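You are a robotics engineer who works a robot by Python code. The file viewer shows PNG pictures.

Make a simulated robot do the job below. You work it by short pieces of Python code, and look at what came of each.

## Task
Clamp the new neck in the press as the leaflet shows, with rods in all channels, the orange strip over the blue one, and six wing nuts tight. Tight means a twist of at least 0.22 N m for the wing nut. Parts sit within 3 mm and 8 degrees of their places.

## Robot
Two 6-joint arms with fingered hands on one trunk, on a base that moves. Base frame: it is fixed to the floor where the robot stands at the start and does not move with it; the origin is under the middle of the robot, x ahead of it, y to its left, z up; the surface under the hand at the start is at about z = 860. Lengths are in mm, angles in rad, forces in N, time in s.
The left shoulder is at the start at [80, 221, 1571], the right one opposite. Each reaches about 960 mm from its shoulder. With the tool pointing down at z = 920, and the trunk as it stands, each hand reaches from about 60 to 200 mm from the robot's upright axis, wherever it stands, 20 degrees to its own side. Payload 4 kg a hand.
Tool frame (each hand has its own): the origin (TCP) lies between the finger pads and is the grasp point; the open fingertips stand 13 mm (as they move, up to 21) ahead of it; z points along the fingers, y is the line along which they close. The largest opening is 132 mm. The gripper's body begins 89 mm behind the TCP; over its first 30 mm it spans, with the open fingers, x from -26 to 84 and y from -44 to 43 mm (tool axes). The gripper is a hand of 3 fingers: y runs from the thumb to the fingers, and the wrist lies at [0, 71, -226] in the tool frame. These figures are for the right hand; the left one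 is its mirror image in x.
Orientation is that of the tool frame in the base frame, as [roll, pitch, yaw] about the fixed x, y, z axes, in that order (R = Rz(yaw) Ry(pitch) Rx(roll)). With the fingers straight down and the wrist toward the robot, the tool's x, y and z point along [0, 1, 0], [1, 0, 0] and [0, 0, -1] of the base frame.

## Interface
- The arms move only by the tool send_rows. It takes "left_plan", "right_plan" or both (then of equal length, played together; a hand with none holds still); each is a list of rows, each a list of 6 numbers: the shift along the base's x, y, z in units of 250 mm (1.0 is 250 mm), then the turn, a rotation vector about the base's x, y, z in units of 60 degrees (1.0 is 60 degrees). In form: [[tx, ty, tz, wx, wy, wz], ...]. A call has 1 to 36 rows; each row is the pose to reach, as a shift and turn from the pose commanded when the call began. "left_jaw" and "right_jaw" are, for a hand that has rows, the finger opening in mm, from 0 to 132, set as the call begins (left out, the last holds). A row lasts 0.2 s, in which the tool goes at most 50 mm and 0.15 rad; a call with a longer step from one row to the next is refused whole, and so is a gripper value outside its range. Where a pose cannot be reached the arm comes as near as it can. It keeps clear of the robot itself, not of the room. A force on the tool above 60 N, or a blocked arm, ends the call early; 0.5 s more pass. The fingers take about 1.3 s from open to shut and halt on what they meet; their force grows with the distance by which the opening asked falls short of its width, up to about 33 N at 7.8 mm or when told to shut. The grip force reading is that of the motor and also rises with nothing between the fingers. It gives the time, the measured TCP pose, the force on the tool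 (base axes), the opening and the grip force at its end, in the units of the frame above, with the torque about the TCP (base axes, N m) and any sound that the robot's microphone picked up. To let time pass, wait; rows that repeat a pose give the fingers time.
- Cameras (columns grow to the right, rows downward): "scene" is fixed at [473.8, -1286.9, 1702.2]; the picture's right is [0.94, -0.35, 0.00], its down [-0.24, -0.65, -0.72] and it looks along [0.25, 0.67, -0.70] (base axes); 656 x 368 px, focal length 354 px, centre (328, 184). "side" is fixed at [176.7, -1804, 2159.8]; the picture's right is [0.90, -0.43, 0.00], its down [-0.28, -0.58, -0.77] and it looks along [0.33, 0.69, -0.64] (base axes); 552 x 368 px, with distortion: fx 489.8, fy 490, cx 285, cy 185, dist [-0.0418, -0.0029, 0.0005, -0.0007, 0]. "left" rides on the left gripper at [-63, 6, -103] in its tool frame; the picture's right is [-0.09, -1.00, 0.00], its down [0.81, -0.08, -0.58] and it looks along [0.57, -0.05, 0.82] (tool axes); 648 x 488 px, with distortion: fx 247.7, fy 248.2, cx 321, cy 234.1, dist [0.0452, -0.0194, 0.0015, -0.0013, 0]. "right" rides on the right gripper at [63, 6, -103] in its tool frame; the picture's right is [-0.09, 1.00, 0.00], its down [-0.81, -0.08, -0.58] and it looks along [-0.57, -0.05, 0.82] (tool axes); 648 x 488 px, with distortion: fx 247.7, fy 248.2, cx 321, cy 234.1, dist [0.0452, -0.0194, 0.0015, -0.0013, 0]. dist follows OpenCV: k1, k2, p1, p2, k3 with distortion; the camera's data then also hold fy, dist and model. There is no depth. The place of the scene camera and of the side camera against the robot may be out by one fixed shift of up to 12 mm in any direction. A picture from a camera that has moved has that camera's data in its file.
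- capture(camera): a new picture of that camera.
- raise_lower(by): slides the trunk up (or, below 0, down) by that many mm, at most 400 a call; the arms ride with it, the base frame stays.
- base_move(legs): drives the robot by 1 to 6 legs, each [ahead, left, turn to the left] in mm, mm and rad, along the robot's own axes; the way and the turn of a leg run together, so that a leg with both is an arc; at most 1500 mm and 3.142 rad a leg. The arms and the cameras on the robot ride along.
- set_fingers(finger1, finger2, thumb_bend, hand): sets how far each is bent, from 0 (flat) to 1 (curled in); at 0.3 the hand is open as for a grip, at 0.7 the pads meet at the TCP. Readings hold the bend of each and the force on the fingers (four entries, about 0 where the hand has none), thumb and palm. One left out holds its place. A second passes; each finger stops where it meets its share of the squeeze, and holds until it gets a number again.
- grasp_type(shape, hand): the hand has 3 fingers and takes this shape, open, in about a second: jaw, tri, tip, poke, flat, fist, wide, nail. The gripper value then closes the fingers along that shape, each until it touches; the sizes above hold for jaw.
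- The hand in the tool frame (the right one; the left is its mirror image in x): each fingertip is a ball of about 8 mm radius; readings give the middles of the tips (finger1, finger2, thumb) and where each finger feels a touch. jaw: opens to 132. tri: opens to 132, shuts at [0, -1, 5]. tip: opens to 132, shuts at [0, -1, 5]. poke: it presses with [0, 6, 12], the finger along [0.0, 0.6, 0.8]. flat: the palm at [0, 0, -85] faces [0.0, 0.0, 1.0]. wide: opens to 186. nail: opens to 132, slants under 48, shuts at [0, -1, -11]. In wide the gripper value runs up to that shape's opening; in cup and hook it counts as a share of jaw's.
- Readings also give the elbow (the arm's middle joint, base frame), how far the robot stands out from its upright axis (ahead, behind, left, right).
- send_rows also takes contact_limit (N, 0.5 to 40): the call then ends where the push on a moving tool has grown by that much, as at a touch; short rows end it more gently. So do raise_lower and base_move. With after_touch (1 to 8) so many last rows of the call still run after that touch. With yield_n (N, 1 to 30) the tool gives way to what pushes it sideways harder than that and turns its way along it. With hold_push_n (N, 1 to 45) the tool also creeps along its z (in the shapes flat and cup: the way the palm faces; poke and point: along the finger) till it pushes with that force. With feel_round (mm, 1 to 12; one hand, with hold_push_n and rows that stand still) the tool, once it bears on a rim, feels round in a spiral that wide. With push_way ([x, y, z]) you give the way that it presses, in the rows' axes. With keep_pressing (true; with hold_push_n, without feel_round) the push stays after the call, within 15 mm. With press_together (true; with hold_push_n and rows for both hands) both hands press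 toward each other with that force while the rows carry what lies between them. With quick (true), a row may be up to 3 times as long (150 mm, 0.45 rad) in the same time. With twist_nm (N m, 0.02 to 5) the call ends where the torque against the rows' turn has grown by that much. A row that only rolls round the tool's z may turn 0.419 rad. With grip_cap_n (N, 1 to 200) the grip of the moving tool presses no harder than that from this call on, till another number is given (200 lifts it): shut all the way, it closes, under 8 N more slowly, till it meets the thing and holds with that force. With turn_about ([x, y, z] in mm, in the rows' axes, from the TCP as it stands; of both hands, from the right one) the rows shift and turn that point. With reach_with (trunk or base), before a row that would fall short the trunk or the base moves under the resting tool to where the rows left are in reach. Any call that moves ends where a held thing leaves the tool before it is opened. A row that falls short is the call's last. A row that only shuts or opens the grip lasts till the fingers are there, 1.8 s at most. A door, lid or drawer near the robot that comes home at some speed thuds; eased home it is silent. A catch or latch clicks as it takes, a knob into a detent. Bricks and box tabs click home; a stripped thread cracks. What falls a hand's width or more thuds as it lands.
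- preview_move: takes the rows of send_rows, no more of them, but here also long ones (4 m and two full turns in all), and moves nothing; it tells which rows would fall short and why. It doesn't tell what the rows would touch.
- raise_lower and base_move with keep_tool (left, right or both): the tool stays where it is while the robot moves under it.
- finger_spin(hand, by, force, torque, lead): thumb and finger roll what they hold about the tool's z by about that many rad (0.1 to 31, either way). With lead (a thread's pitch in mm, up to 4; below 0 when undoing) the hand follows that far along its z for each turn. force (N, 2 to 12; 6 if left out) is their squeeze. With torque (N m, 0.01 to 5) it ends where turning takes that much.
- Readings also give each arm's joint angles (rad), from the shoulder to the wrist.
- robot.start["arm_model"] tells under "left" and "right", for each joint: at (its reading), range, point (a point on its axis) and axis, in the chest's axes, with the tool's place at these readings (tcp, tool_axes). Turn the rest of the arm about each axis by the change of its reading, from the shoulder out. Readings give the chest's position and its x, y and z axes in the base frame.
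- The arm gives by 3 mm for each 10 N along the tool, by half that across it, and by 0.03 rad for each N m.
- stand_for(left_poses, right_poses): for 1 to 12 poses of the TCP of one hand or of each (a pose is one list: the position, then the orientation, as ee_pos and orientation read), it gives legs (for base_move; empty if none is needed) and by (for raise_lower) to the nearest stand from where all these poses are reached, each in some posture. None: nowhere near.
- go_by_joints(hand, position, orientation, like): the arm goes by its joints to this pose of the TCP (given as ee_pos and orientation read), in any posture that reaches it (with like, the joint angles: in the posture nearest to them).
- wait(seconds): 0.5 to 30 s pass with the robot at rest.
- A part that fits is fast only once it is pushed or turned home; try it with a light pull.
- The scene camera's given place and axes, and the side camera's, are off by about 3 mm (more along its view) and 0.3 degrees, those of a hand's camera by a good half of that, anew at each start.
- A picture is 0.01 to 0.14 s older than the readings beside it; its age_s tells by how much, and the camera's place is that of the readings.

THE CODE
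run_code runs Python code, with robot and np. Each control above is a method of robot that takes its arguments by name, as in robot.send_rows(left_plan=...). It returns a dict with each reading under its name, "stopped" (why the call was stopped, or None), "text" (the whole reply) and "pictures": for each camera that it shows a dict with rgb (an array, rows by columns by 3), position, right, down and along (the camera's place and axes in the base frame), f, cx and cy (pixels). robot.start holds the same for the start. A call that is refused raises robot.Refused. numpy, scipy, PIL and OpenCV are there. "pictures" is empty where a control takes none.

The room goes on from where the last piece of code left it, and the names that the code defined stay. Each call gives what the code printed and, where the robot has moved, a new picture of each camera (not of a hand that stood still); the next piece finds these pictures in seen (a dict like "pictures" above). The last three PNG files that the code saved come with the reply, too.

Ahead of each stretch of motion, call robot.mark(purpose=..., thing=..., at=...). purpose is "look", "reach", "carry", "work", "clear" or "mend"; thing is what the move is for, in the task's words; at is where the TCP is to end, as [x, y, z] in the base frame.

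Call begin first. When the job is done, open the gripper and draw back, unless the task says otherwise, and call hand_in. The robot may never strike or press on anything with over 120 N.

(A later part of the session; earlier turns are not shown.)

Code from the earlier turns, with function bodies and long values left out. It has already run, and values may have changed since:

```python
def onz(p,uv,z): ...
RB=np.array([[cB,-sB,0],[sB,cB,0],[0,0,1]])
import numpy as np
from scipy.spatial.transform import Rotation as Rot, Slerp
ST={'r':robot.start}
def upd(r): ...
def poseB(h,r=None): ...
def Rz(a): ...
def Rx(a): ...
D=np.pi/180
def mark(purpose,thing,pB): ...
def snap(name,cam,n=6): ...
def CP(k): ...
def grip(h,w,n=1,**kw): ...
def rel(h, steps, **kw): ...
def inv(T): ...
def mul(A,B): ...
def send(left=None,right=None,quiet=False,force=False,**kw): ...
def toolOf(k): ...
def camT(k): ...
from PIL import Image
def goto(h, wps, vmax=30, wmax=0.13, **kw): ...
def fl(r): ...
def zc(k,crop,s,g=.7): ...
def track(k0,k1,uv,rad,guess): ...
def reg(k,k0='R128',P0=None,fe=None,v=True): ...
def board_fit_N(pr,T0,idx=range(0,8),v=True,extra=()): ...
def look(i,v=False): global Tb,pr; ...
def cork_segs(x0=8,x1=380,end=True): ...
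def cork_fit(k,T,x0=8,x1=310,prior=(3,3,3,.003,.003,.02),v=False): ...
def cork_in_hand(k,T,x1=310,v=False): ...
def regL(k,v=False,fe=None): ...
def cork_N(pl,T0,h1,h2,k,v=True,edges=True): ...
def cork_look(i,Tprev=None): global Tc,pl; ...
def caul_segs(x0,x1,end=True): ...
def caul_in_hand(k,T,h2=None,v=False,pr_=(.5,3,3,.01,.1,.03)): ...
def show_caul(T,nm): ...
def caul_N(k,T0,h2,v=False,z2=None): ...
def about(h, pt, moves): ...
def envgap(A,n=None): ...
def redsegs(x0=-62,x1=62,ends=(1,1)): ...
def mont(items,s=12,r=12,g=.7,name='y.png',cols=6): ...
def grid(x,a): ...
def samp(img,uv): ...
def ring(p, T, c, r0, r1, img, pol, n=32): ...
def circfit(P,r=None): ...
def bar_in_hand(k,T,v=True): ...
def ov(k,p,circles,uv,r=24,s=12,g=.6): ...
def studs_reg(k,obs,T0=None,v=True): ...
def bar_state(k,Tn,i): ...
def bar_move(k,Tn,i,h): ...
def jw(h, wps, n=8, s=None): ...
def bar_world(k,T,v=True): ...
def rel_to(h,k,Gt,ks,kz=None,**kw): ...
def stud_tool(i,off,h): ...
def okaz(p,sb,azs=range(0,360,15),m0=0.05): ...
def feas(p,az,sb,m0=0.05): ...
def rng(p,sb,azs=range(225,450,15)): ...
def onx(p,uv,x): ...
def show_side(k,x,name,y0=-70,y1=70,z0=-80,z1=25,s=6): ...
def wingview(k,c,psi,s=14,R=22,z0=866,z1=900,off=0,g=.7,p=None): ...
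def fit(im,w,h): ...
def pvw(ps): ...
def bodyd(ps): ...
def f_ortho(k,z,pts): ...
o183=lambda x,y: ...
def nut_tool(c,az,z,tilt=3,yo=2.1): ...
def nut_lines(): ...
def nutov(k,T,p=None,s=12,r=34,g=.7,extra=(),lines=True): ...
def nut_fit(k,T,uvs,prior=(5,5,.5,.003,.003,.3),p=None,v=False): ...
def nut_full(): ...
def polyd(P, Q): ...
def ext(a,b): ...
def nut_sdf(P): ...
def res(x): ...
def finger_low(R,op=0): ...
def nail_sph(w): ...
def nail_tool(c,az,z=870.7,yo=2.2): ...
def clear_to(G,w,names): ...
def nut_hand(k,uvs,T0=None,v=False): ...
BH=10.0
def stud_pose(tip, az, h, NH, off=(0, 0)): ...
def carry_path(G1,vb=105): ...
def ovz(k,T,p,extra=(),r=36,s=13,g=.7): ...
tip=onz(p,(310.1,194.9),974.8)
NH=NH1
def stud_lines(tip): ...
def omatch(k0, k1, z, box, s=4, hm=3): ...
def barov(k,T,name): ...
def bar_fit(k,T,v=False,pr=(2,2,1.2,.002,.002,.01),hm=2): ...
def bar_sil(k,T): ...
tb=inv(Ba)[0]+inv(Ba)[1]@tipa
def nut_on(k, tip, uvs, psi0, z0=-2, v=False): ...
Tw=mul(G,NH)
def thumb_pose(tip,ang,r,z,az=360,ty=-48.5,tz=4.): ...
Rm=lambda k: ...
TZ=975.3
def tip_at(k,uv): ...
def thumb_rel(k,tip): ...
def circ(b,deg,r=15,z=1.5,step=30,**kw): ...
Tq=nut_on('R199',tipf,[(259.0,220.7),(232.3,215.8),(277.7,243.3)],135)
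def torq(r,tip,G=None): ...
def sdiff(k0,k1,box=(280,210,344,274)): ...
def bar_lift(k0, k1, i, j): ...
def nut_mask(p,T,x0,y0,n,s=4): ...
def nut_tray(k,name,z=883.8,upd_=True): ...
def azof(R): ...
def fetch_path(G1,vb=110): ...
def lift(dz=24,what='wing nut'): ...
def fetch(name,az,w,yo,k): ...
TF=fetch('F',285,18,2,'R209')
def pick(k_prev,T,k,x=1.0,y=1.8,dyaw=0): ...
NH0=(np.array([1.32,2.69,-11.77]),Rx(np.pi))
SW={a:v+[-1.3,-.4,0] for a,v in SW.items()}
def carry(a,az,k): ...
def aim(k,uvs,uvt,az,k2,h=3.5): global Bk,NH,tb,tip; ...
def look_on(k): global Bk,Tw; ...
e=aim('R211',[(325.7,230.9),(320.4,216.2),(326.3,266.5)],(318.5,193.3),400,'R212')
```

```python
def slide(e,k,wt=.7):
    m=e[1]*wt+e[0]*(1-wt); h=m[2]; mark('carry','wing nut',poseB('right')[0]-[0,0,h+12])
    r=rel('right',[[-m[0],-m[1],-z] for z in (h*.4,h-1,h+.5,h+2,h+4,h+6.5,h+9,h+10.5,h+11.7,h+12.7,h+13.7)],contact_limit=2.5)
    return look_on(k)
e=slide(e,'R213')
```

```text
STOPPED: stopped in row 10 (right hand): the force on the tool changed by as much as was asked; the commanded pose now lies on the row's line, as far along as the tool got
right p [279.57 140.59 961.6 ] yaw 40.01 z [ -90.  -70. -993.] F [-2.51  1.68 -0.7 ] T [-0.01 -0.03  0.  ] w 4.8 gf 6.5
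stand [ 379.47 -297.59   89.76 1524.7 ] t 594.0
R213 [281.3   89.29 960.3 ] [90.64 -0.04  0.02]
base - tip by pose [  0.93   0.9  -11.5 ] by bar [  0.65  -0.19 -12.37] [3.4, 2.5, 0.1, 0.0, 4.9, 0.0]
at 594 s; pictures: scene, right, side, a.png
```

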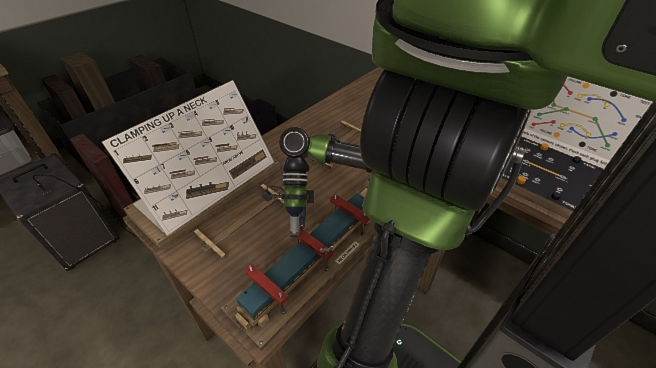

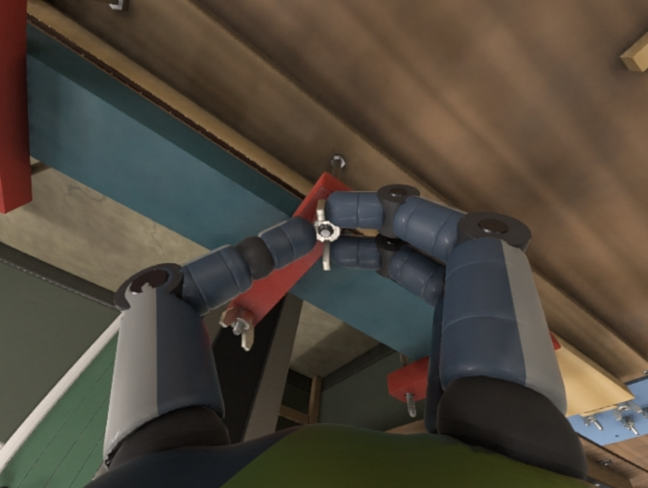

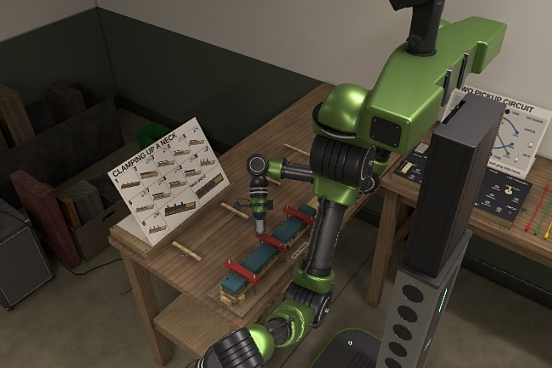

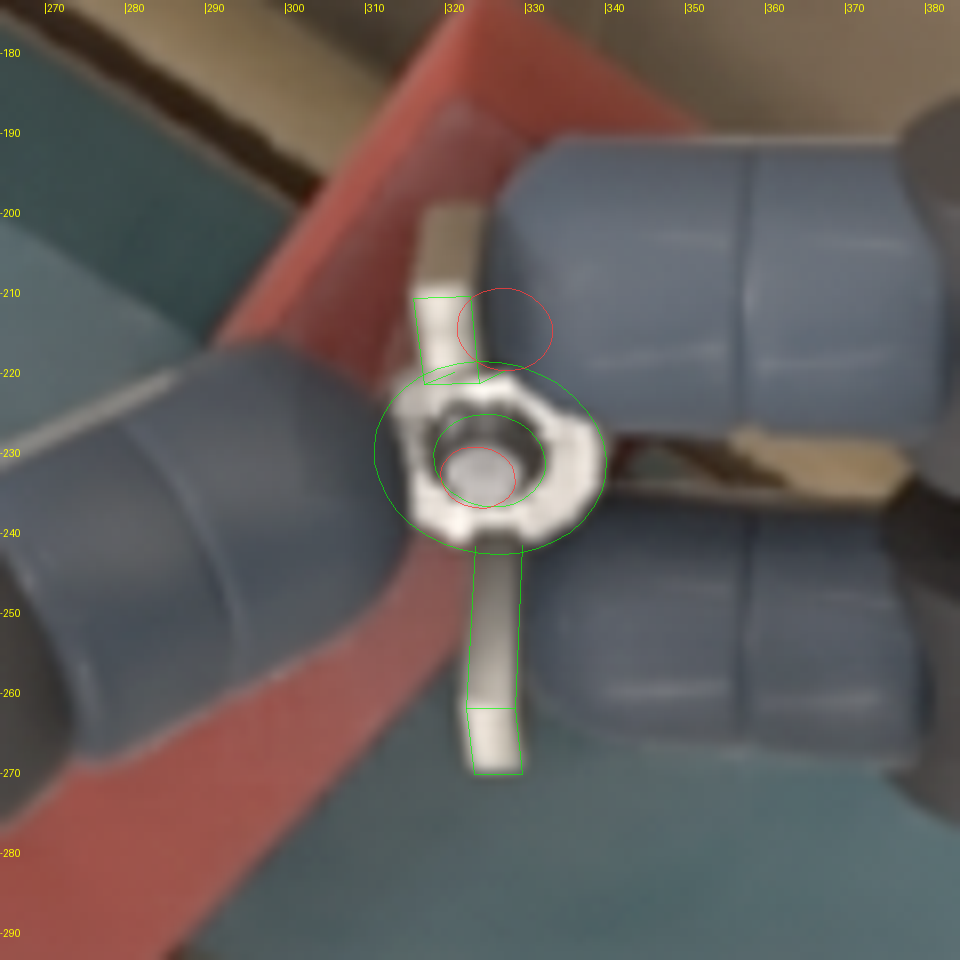

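```python
def start_turn(k,deg,azc,k2):
    G=toolOf(k); Tw=mul(G,NH); ax=Tw[0]-G[0]; ax[2]=0; n=int(np.ceil(deg/8.))
    mark('work','wing nut',poseB('right')[0])
    r=rel('right',[[0,0,-.6*min(1,2*i/n),0,0,-deg*i/n*D] for i in range(1,n+1)],turn_about=[float(x) for x in RB@ax],twist_nm=0.15)
    assert not r['stopped'] and 'reach' not in r['text']
    p0,R0=poseB('right'); a=azof(R0)+180; G1=thumb_pose(tip,a,16.5,TZ+2,az=azc)
    Rm=lambda k:Rot.from_rotvec(Rot.from_matrix(G1[1]@R0.T).as_rotvec()*k).as_matrix()@R0
    ps=[(p0+np.r_[(G1[0]-p0)[:2]*a,(G1[0]-p0)[2]*b],Rm(c)) for a,b,c in [(0,.1,.03),(.15,.5,.24),(.45,.9,.46),(.75,1,.68),(.95,1,.88),(1,1,1)]]
    t=pvw(ps); assert 'every row' in t,t
    mark('work','wing nut',G1[0]); r=send(right=ps,right_jaw=80); print(r['stopped'],r['right_fingertips'],r['right_finger forces'])
    snap(k2,'right'); Image.fromarray(nutov(k2,(tip-[0,0,2.3],Rz((a+90)*D)),r=40,s=12,g=.8,lines=False)).save('a.png')
start_turn('R213',70,360,'R214')
```

```text
right p [278.35 143.17 962.4 ] yaw -29.89 z [-101.   63. -993.] F [2.04 0.84 2.2 ] T [0.   0.   0.05] w 4.6 gf 6.4
stand [ 380.86 -299.02   89.75 1524.5 ] t 596.4
right p [315.3  149.97 980.7 ] yaw 0.04 z [    4.     1. -1000.] F [ 0.05 -1.39 -0.9 ] T [-0.   -0.01 -0.01] w 79.0 gf 0.1
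stand [ 381.81 -298.73   89.75 1523.3 ] t 598.1
None [[11.7, 48.2, 5.6], [-12.1, 47.9, 5.0], [0.1, -49.3, 3.5]] [0.1, 0.1, 0.1, 0.0, 0.0, 0.1]
at 598 s; pictures: scene, right, side, a.png
```

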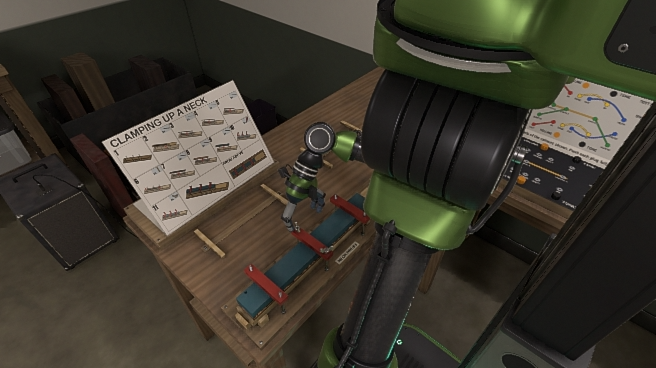

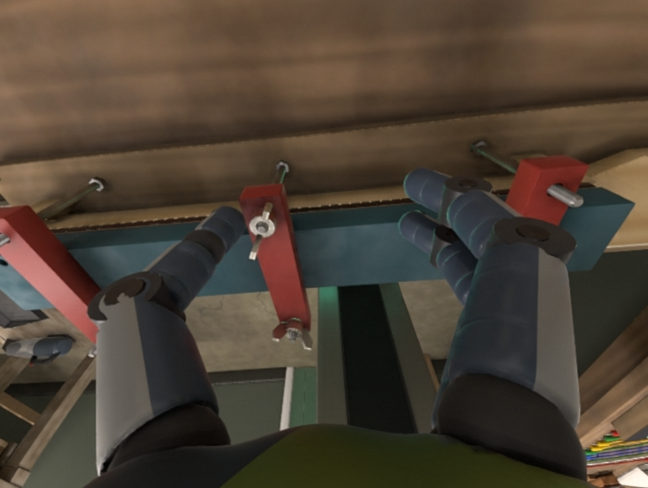

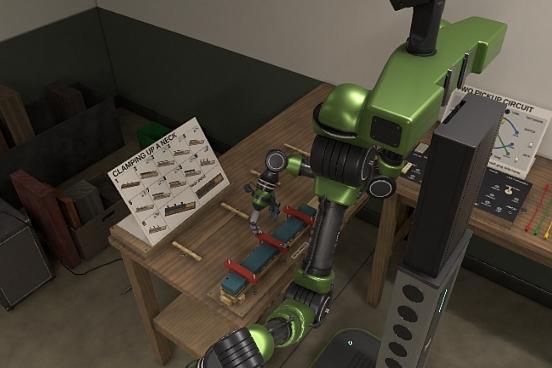

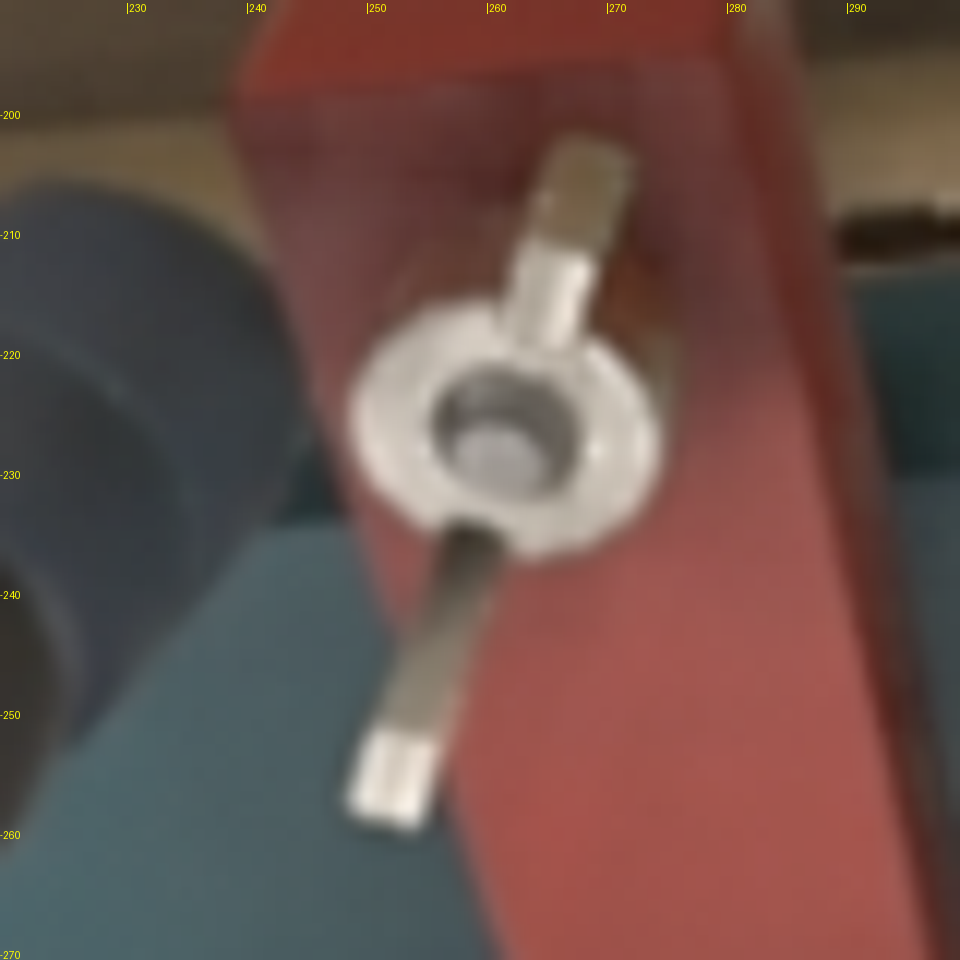

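```python
def spin(b,deg,z0,z1,r=15.2,step=33,**kw):
    a0=np.degrees(np.arctan2(b[1],b[0])); n=int(np.ceil(abs(deg)/step-1e-6)); steps=[]
    for i in range(1,n+1):
        a=(a0-deg*i/n)*D; rr=r if i<n else r-.6; steps.append(np.array([rr*np.cos(a),rr*np.sin(a),z0+(z1-z0)*i/n])-b)
    mark('work','wing nut',poseB('right')[0]+steps[-1])
    r_=rel('right',steps,**kw); print('  ',r_['right_finger forces'],r_['right_fingertips'][2],r_.get('right_touch'),[l for l in r_['text'].split('\n') if 'sound' in l or 'heard' in l]); return r_
def seen_on(k,uvt,uvs,psi):
    global tip,Tq
    tip=tip_at(k,uvt); print('tip',tip); Tq=nut_on(k,tip,uvs,psi); return thumb_rel(k,tip)
def view_on(k):
    snap(k,'right'); Image.fromarray(nutov(k,Tq,r=40,s=12,g=.8,lines=False)).save('a.png')
b=seen_on('R214',(261.0,229.0),[(261.7,226.2),(265.2,215.5),(252.3,255.3)],60)
snap('S214','scene',12)
r=spin(b,1080+40,1.7,-1.2)
view_on('R215')
```

```text
tip [280.74 141.76 975.3 ]
R214 boss top - tip -1.99  gap over bar 4.01  psi 62.5  off [0.04 0.15] res [ 0.1  1.7 -0.4  0.4  0.3 -1.8  0.2  0.6]
thumb rel tip [-15.4   6.4   2.3] r 16.6 ang 157
right p [320.54 156.8  979.4 ] yaw 0.16 z [    1.     0. -1000.] F [-4.27  0.92 -0.7 ] T [-0.    0.08 -0.08] w 87.0 gf 0.1
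stand [ 380.57 -299.77   89.77 1524.6 ] t 605.4
   [0.1, 0.1, 0.0, 0.1, 5.1, 0.0] [0.3, -58.6, 3.1] [None, None, [-3.9, -51.8, 3.9]] []
at 606 s; pictures: scene, right, side, a.png
```

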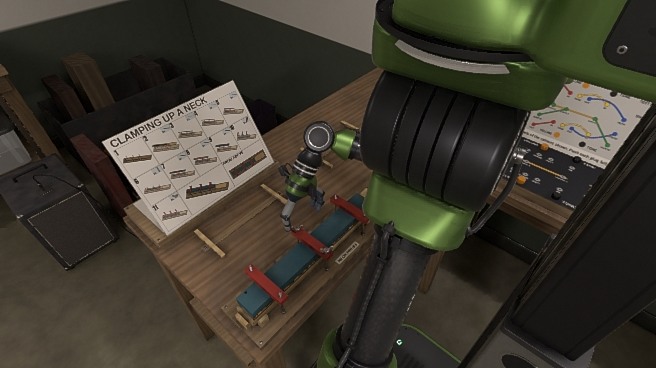

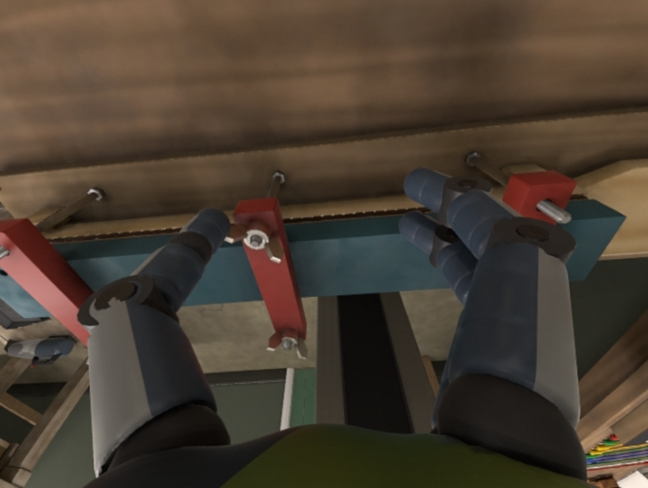

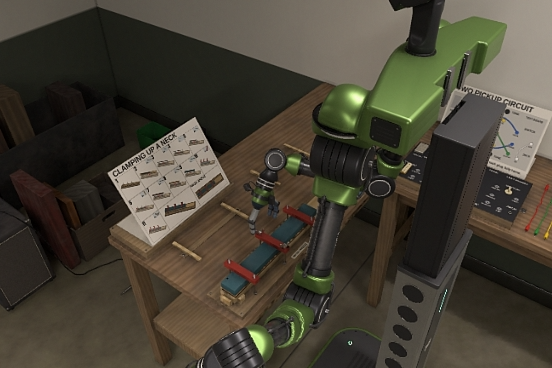

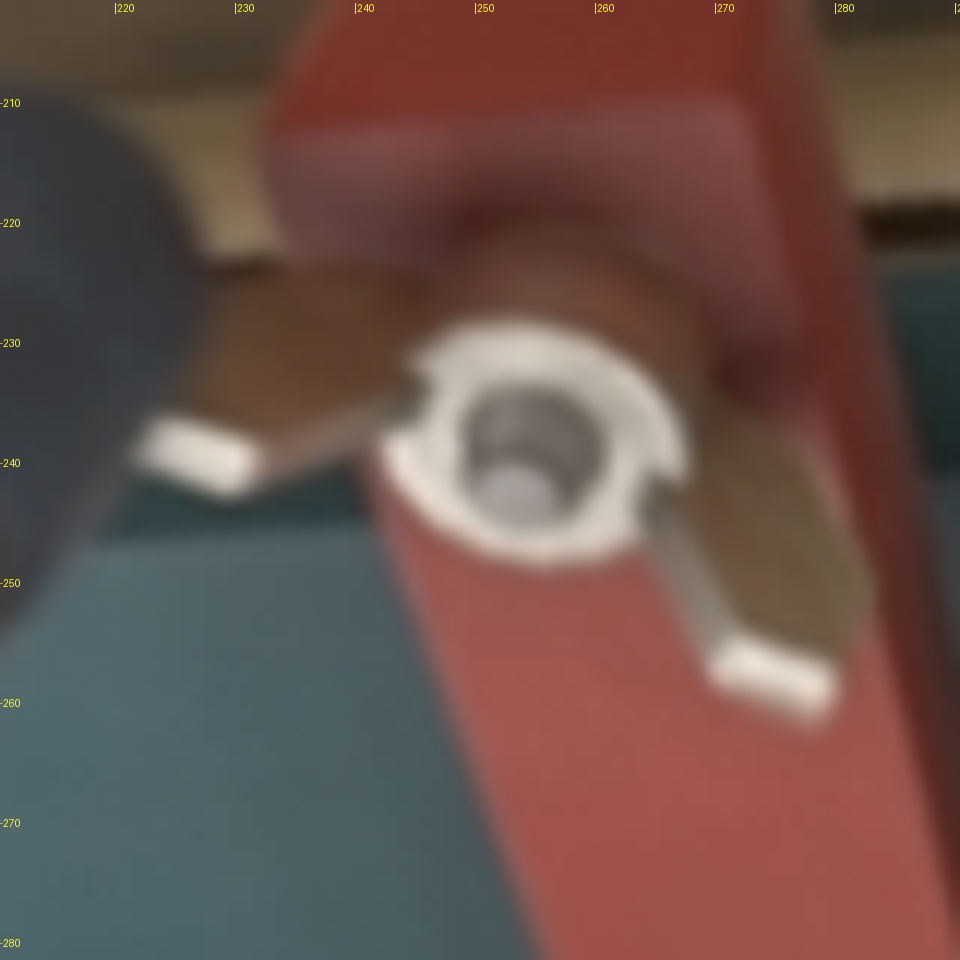

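```python
b=seen_on('R215',(253.3,242.9),[(254.7,238.3),(227,239.3),(274.7,258)],150)
Image.fromarray(nutov('R215',Tq,r=40,s=12,g=.8,extra=stud_lines(tip)[:1])).save('a.png')
print(ST['r']['right_bend'],ST['r']['right_finger_force'])
```

```text
tip [281.28 141.13 975.3 ]
R215 boss top - tip -4.03  gap over bar 1.97  psi 145.7  off [ 0.06 -0.15] res [ 1.3  1.5 -1.6 -1.2  0.3 -0.5  0.2 -0.6]
thumb rel tip [-10.   13.2  -0.4] r 16.6 ang 127
[0.46, 0.46, 0.42] 0.1
at 606 s; pictures: a.png
```

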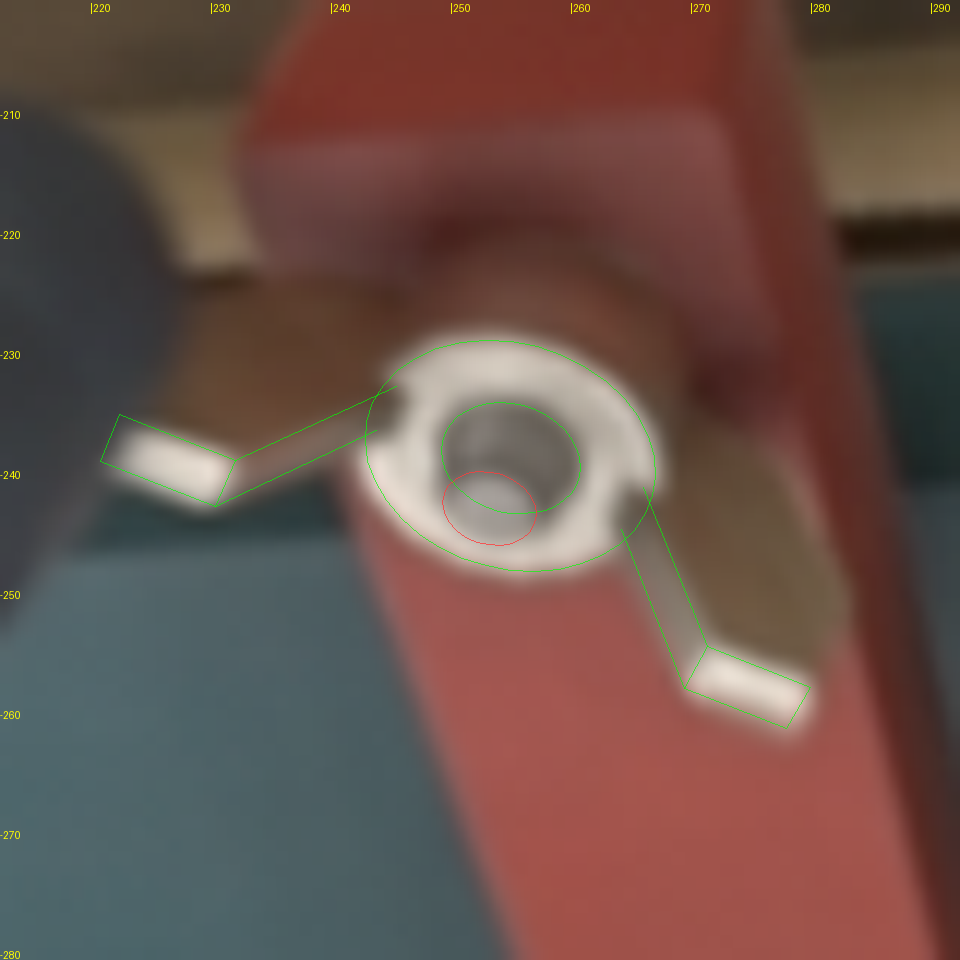

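```python
mark('work','wing nut',poseB('right')[0]+[14,3,6])
r=rel('right',[np.array([-6,17.5,2.])-b,np.array([0,18,5.])-b,np.array([5,16.5,6.])-b],grip_cap_n=200)
print(r['right_fingertips'],r['right_bend'])
r=upd(robot.set_fingers(thumb_bend=0.45,hand='right')); print(r['right_fingertips'],r['right_bend'],r['right_shape'],r['right_finger forces'])
view_on('R216')
```

```text
right p [338.51 159.46 984.3 ] yaw 0.04 z [    2.     0. -1000.] F [ 1.89 -1.12 -0.3 ] T [ 0.01 -0.03  0.04] w 76.2 gf 0.0
stand [ 380.67 -299.59   89.75 1524.3 ] t 606.9
[[11.6, 47.6, 6.9], [-12.1, 47.9, 5.0], [0.2, -42.6, 3.7]] [0.46, 0.46, 0.49]
[[11.6, 47.6, 6.9], [-12.1, 47.9, 5.0], [0.1, -48.8, 4.6]] [0.46, 0.46, 0.46] fingers [0.1, 0.0, 0.1, 0.1, 0.0, 0.0]
at 608 s; pictures: scene, right, side, a.png
```

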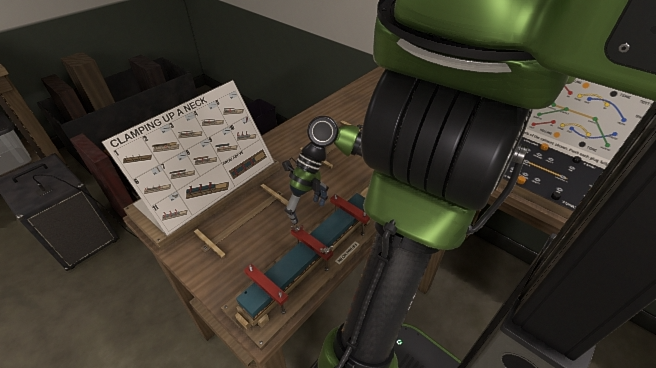

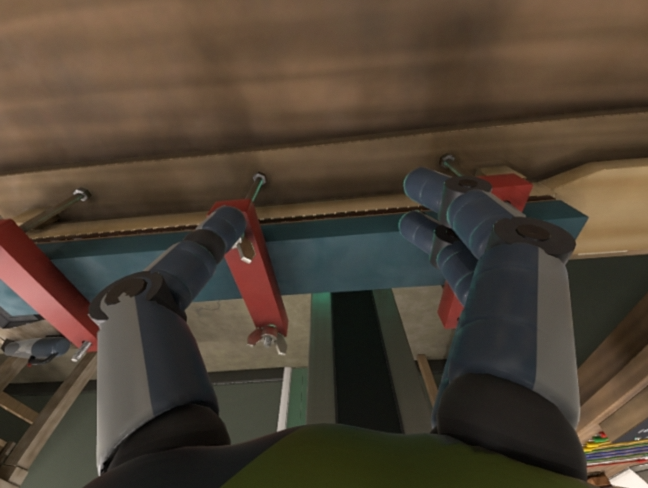

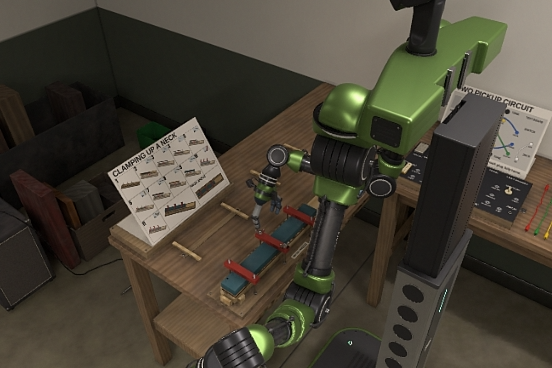

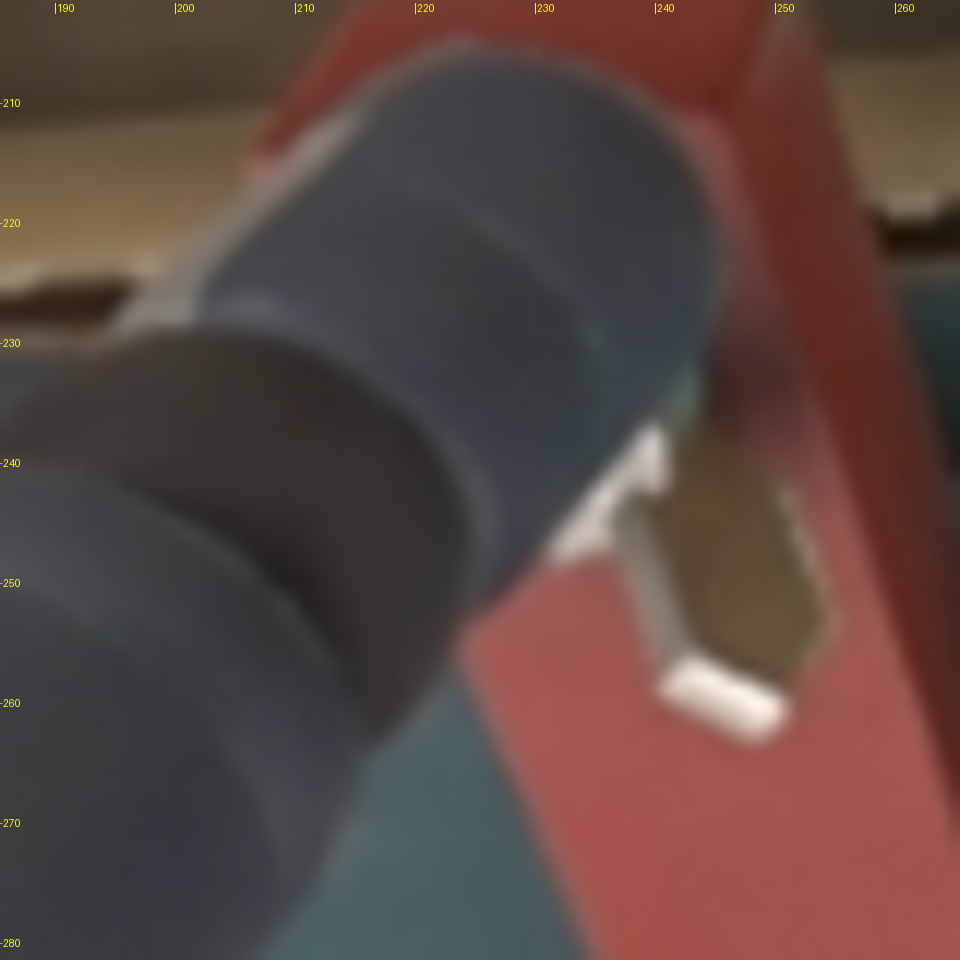

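```python
TH=np.array([0,-48.8,4.4])
b=thumb_rel('R216',tip)
a0=np.degrees(np.arctan2(b[1],b[0]))
r=spin(np.array([b[0],b[1],b[2]]),a0+360-125,-.3,-1.0,r=14.8,step=30,contact_limit=16)
view_on('R217'); print(r['right_bend'])
```

```text
thumb rel tip [ 7.4 16.1  4.5] r 17.7 ang 65
STOPPED: stopped in row 10 (right hand): the force on the tool changed by as much as was asked; the commanded pose now lies on the row's line, as far along as the tool got
right p [313.3  137.09 980.  ] yaw 0.90 z [   -1.    -7. -1000.] F [-5.95 -0.11  3.  ] T [0.01 0.2  0.04] w 68.3 gf 3.4
stand [ 378.58 -297.35   89.74 1524.9 ] t 611.8
   [0.0, 0.0, 0.1, 0.0, 7.7, 0.0] [0.0, -33.9, 5.3] [None, None, [5.2, -36.2, 12.9]] []
[0.46, 0.46, 0.56]
at 612 s; pictures: scene, right, side, a.png
```

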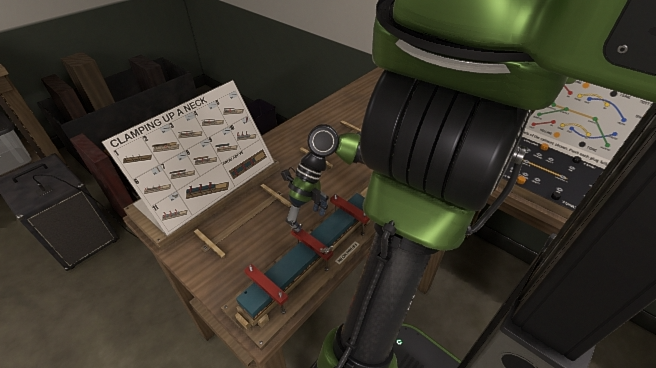

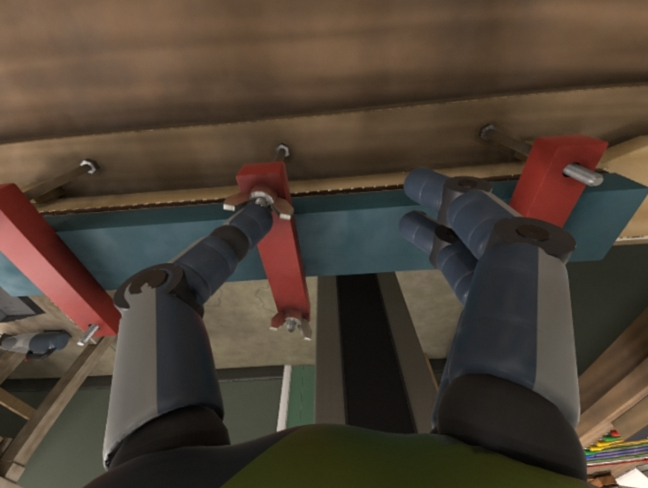

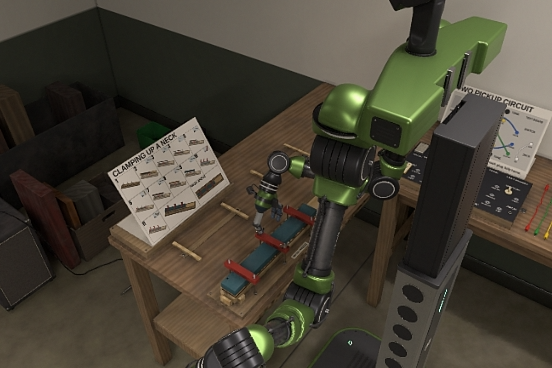

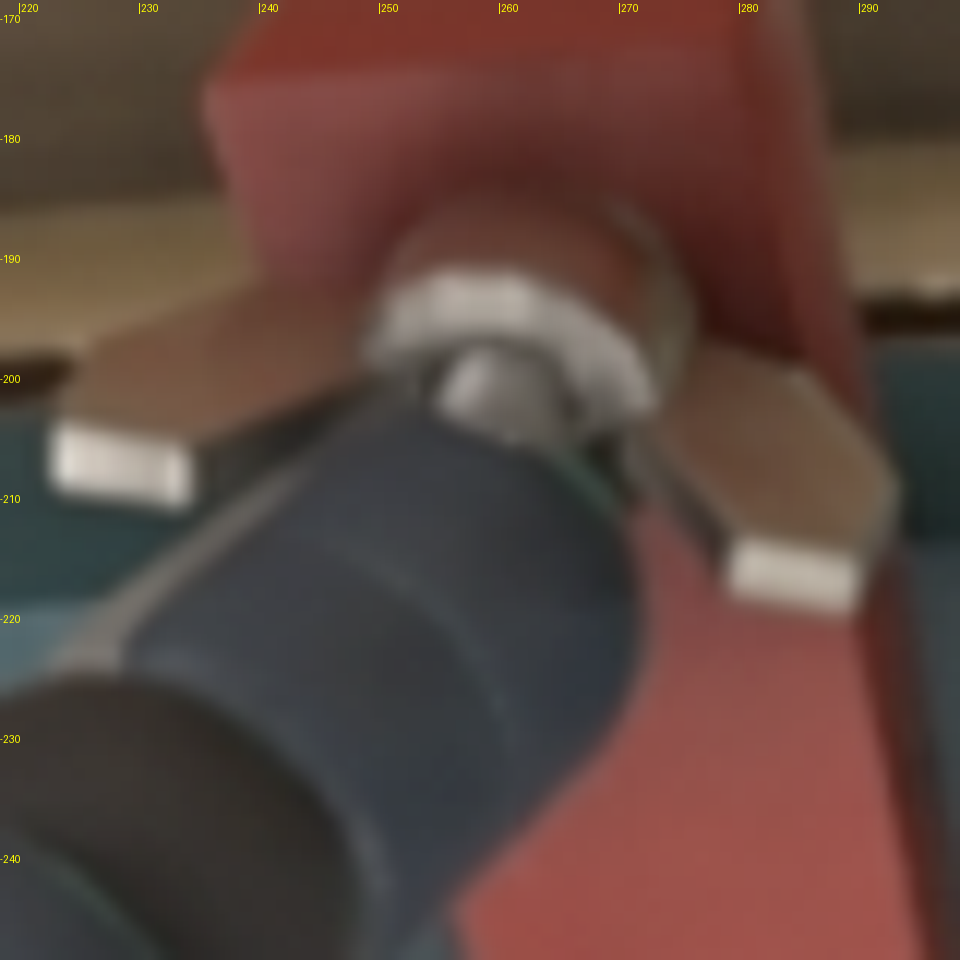

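```python
p0,R0=poseB('right'); mark('mend','wing nut',p0+[-10,-4,28])
r=goto('right',[(p0+[-3,-3,6],R0),(p0+[-10,-4,28],R0)],vmax=12)
print(r['right_fingertips'])
r=upd(robot.grasp_type(shape='poke',hand='right')); print(r['right_fingertips'],r['right_bend'])
snap('R218','right'); Image.fromarray(zc('R218',(0,0,648,488),1.5)).save('a.png')
```

```text
right p [ 304.56  133.25 1007.7 ] yaw -0.19 z [    5.     3. -1000.] F [-0.28 -0.53  0.5 ] T [ 0.04 -0.    0.  ] w 61.5 gf 0.1
stand [ 380.71 -299.73   89.75 1523.6 ] t 613.5
[[11.6, 47.6, 6.9], [-12.1, 47.9, 5.0], [-0.4, -27.3, 4.1]]
[[12.1, 11.6, -19.6], [-11.8, 13.9, -20.6], [-0.5, 25.3, -11.7]] [0.75, 0.75, 0.71]
at 615 s; pictures: scene, right, side, a.png
```

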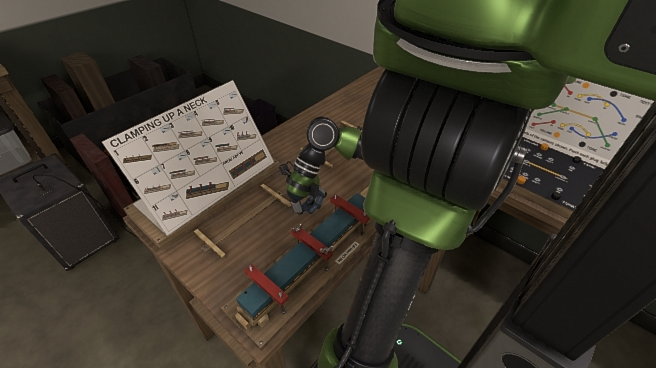

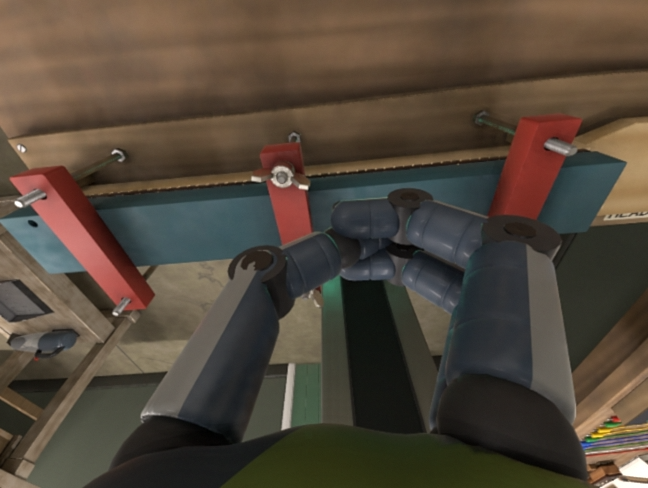

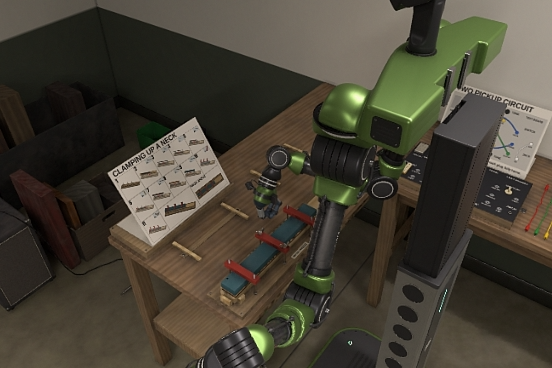

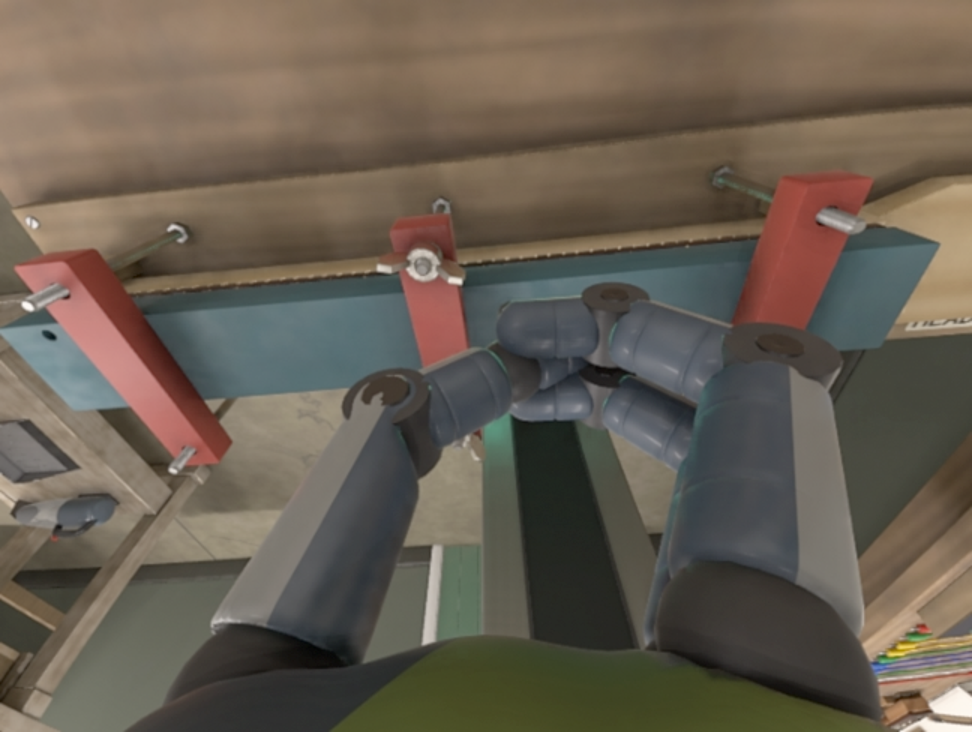

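```python
c=robot.capture(camera='right'); print({k:v for k,v in c.items() if k!='pictures'})
print(r['text'])
Image.fromarray(zc('R218',(220,170,480,330),4)).save('a.png')
```

```text
{'stopped': None, 'text': 'taken', 'taken': ''}
clock: 615.1
left_ee_pos: [247.5, -1301.4, 1145.0]
left_orientation: [3.141, 0.003, 1.006]
left_force: [-0.9, -0.2, -0.4]
left_torque: [0.0, -0.01, 0.03]
left_width: 71.1
left_finger_force: 0.2
left_shape: jaw
left_bend: [0.49, 0.48, 0.48]
left_finger forces: [0.1, 0.0, 0.1, 0.0, 0.1, 0.1]
left_fingertips: [[-12.8, 42.9, 5.4], [12.1, 43.6, 4.3], [-0.4, -45.5, 4.6]]
left_joint angles: [1.712, 0.335, 0.0, 1.93, 0.675, -1.88, 2.29]
left_elbow: [540.5, -1168.8, 1180.6]
right_ee_pos: [633.8, -701.0, 1007.6]
right_orientation: [3.137, -0.003, 2.058]
right_force: [0.3, -0.6, 0.6]
right_torque: [-0.01, -0.01, 0.03]
right_width: 0.0
right_finger_force: 0.0
right_shape: poke
right_bend: [0.75, 0.75, 0.71]
right_finger forces: [0.1, 0.0, 0.0, 0.0, 0.0, 0.0]
right_fingertips: [[12.1, 11.6, -19.6], [-11.8, 13.9, -20.6], [-0.5, 25.3, -11.7]]
right_joint angles: [-0.579, 0.117, 0.0, 1.794, 0.569, -1.496, 2.224]
right_elbow: [990.2, -827.4, 1154.5]
trunk travel left (down, up): [-777.0, 63.0]
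robot x, y, heading: [903.8, -1043.4, 2.057]
stands out: [519.0, 290.0, 779.0, 317.0]
chest position: [901.8, -1044.6, 1523.6]
chest axes: [[-0.4672, 0.8841, -0.001], [-0.8841, -0.4672, -0.0017], [-0.002, 0.0001, 1.0]]
at 615 s; pictures: a.png
```

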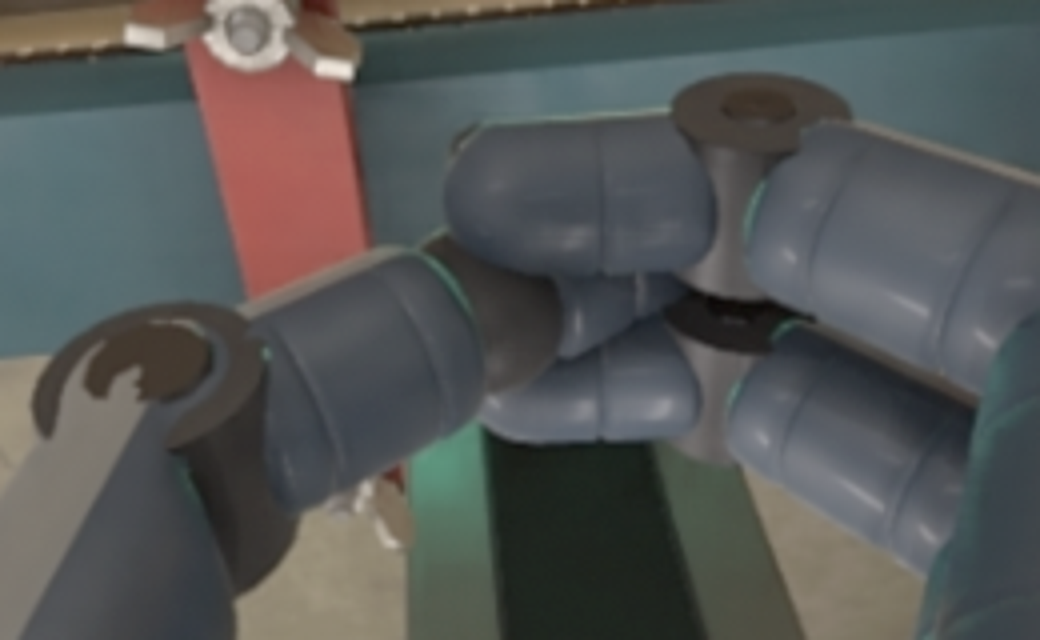

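```python
r=upd(robot.wait(seconds=1.0)); print(r['right_fingertips'],r['right_bend'],r['right_finger forces'],r['right_finger_force'])
```

```text
[[12.2, 12.9, -22.0], [-12.1, 13.8, -21.5], [-0.2, 26.4, -13.2]] [0.75, 0.75, 0.75] [0.0, 0.0, 0.1, 0.0, 0.0, 0.0] 0.1
at 616 s; pictures: scene, side
```

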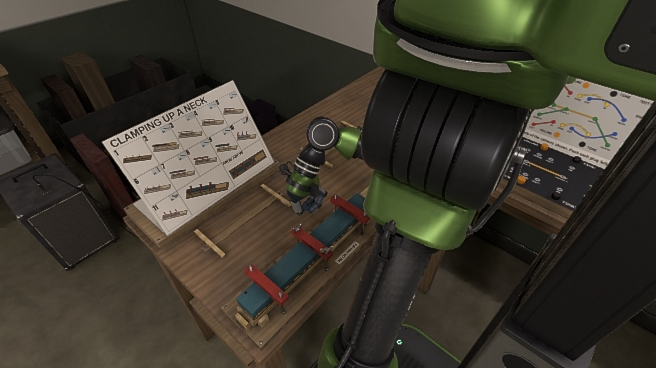

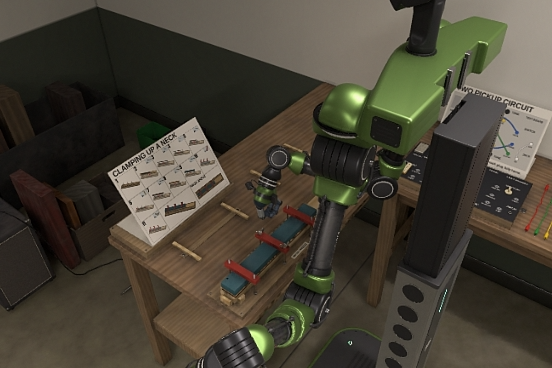

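```python
r=rel('right',[[-8,-2,0],[-16,-4,0],[-22,-5,0]],right_jaw=132); print(r['right_fingertips'],r['right_bend'],r['right_shape'])
```

```text
right p [ 283.03  127.75 1007.3 ] yaw -0.19 z [    5.     3. -1000.] F [ 0.71 -0.38  0.3 ] T [ 0.03 -0.01  0.01] w 0.0 gf 0.0
stand [ 380.53 -299.64   89.75 1523.6 ] t 617.4
[[12.2, 12.9, -22.0], [-12.1, 13.8, -21.5], [-0.2, 26.4, -13.2]] [0.75, 0.75, 0.75] poke
at 617 s; pictures: scene, right, side
```

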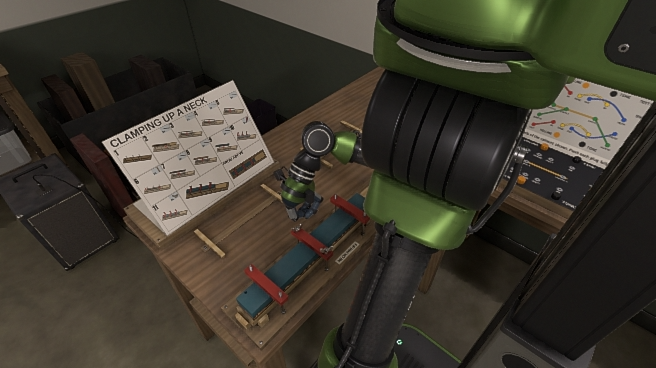

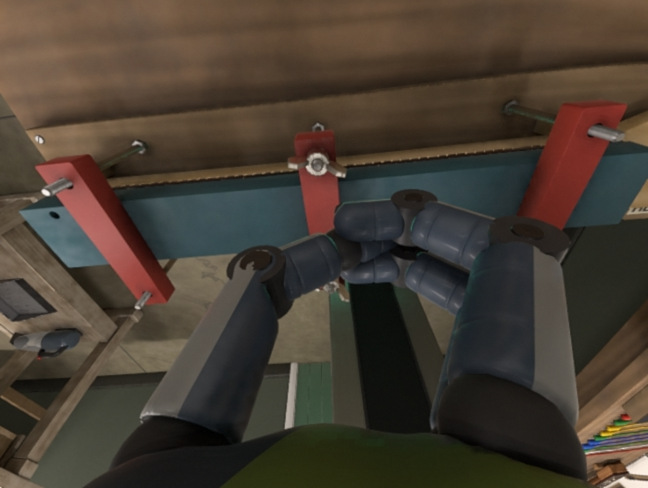

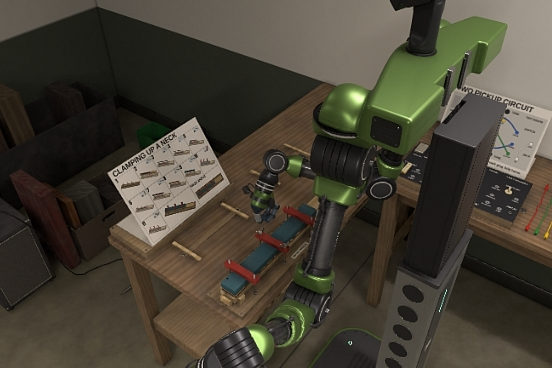

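```python
r=upd(robot.grasp_type(shape='nail',hand='right')); print(r['right_fingertips'],r['right_bend'],r['right_shape'],r['right_width'])
snap('R219','right'); Image.fromarray(nutov('R219',Tq,r=40,s=12,g=.8,lines=False)).save('a.png')
```

```text
[[11.3, 68.3, 6.6], [-12.1, 69.4, 6.7], [-0.2, -70.1, 6.4]] [0.33, 0.33, 0.3] nail 129.6
at 618 s; pictures: scene, right, side, a.png
```

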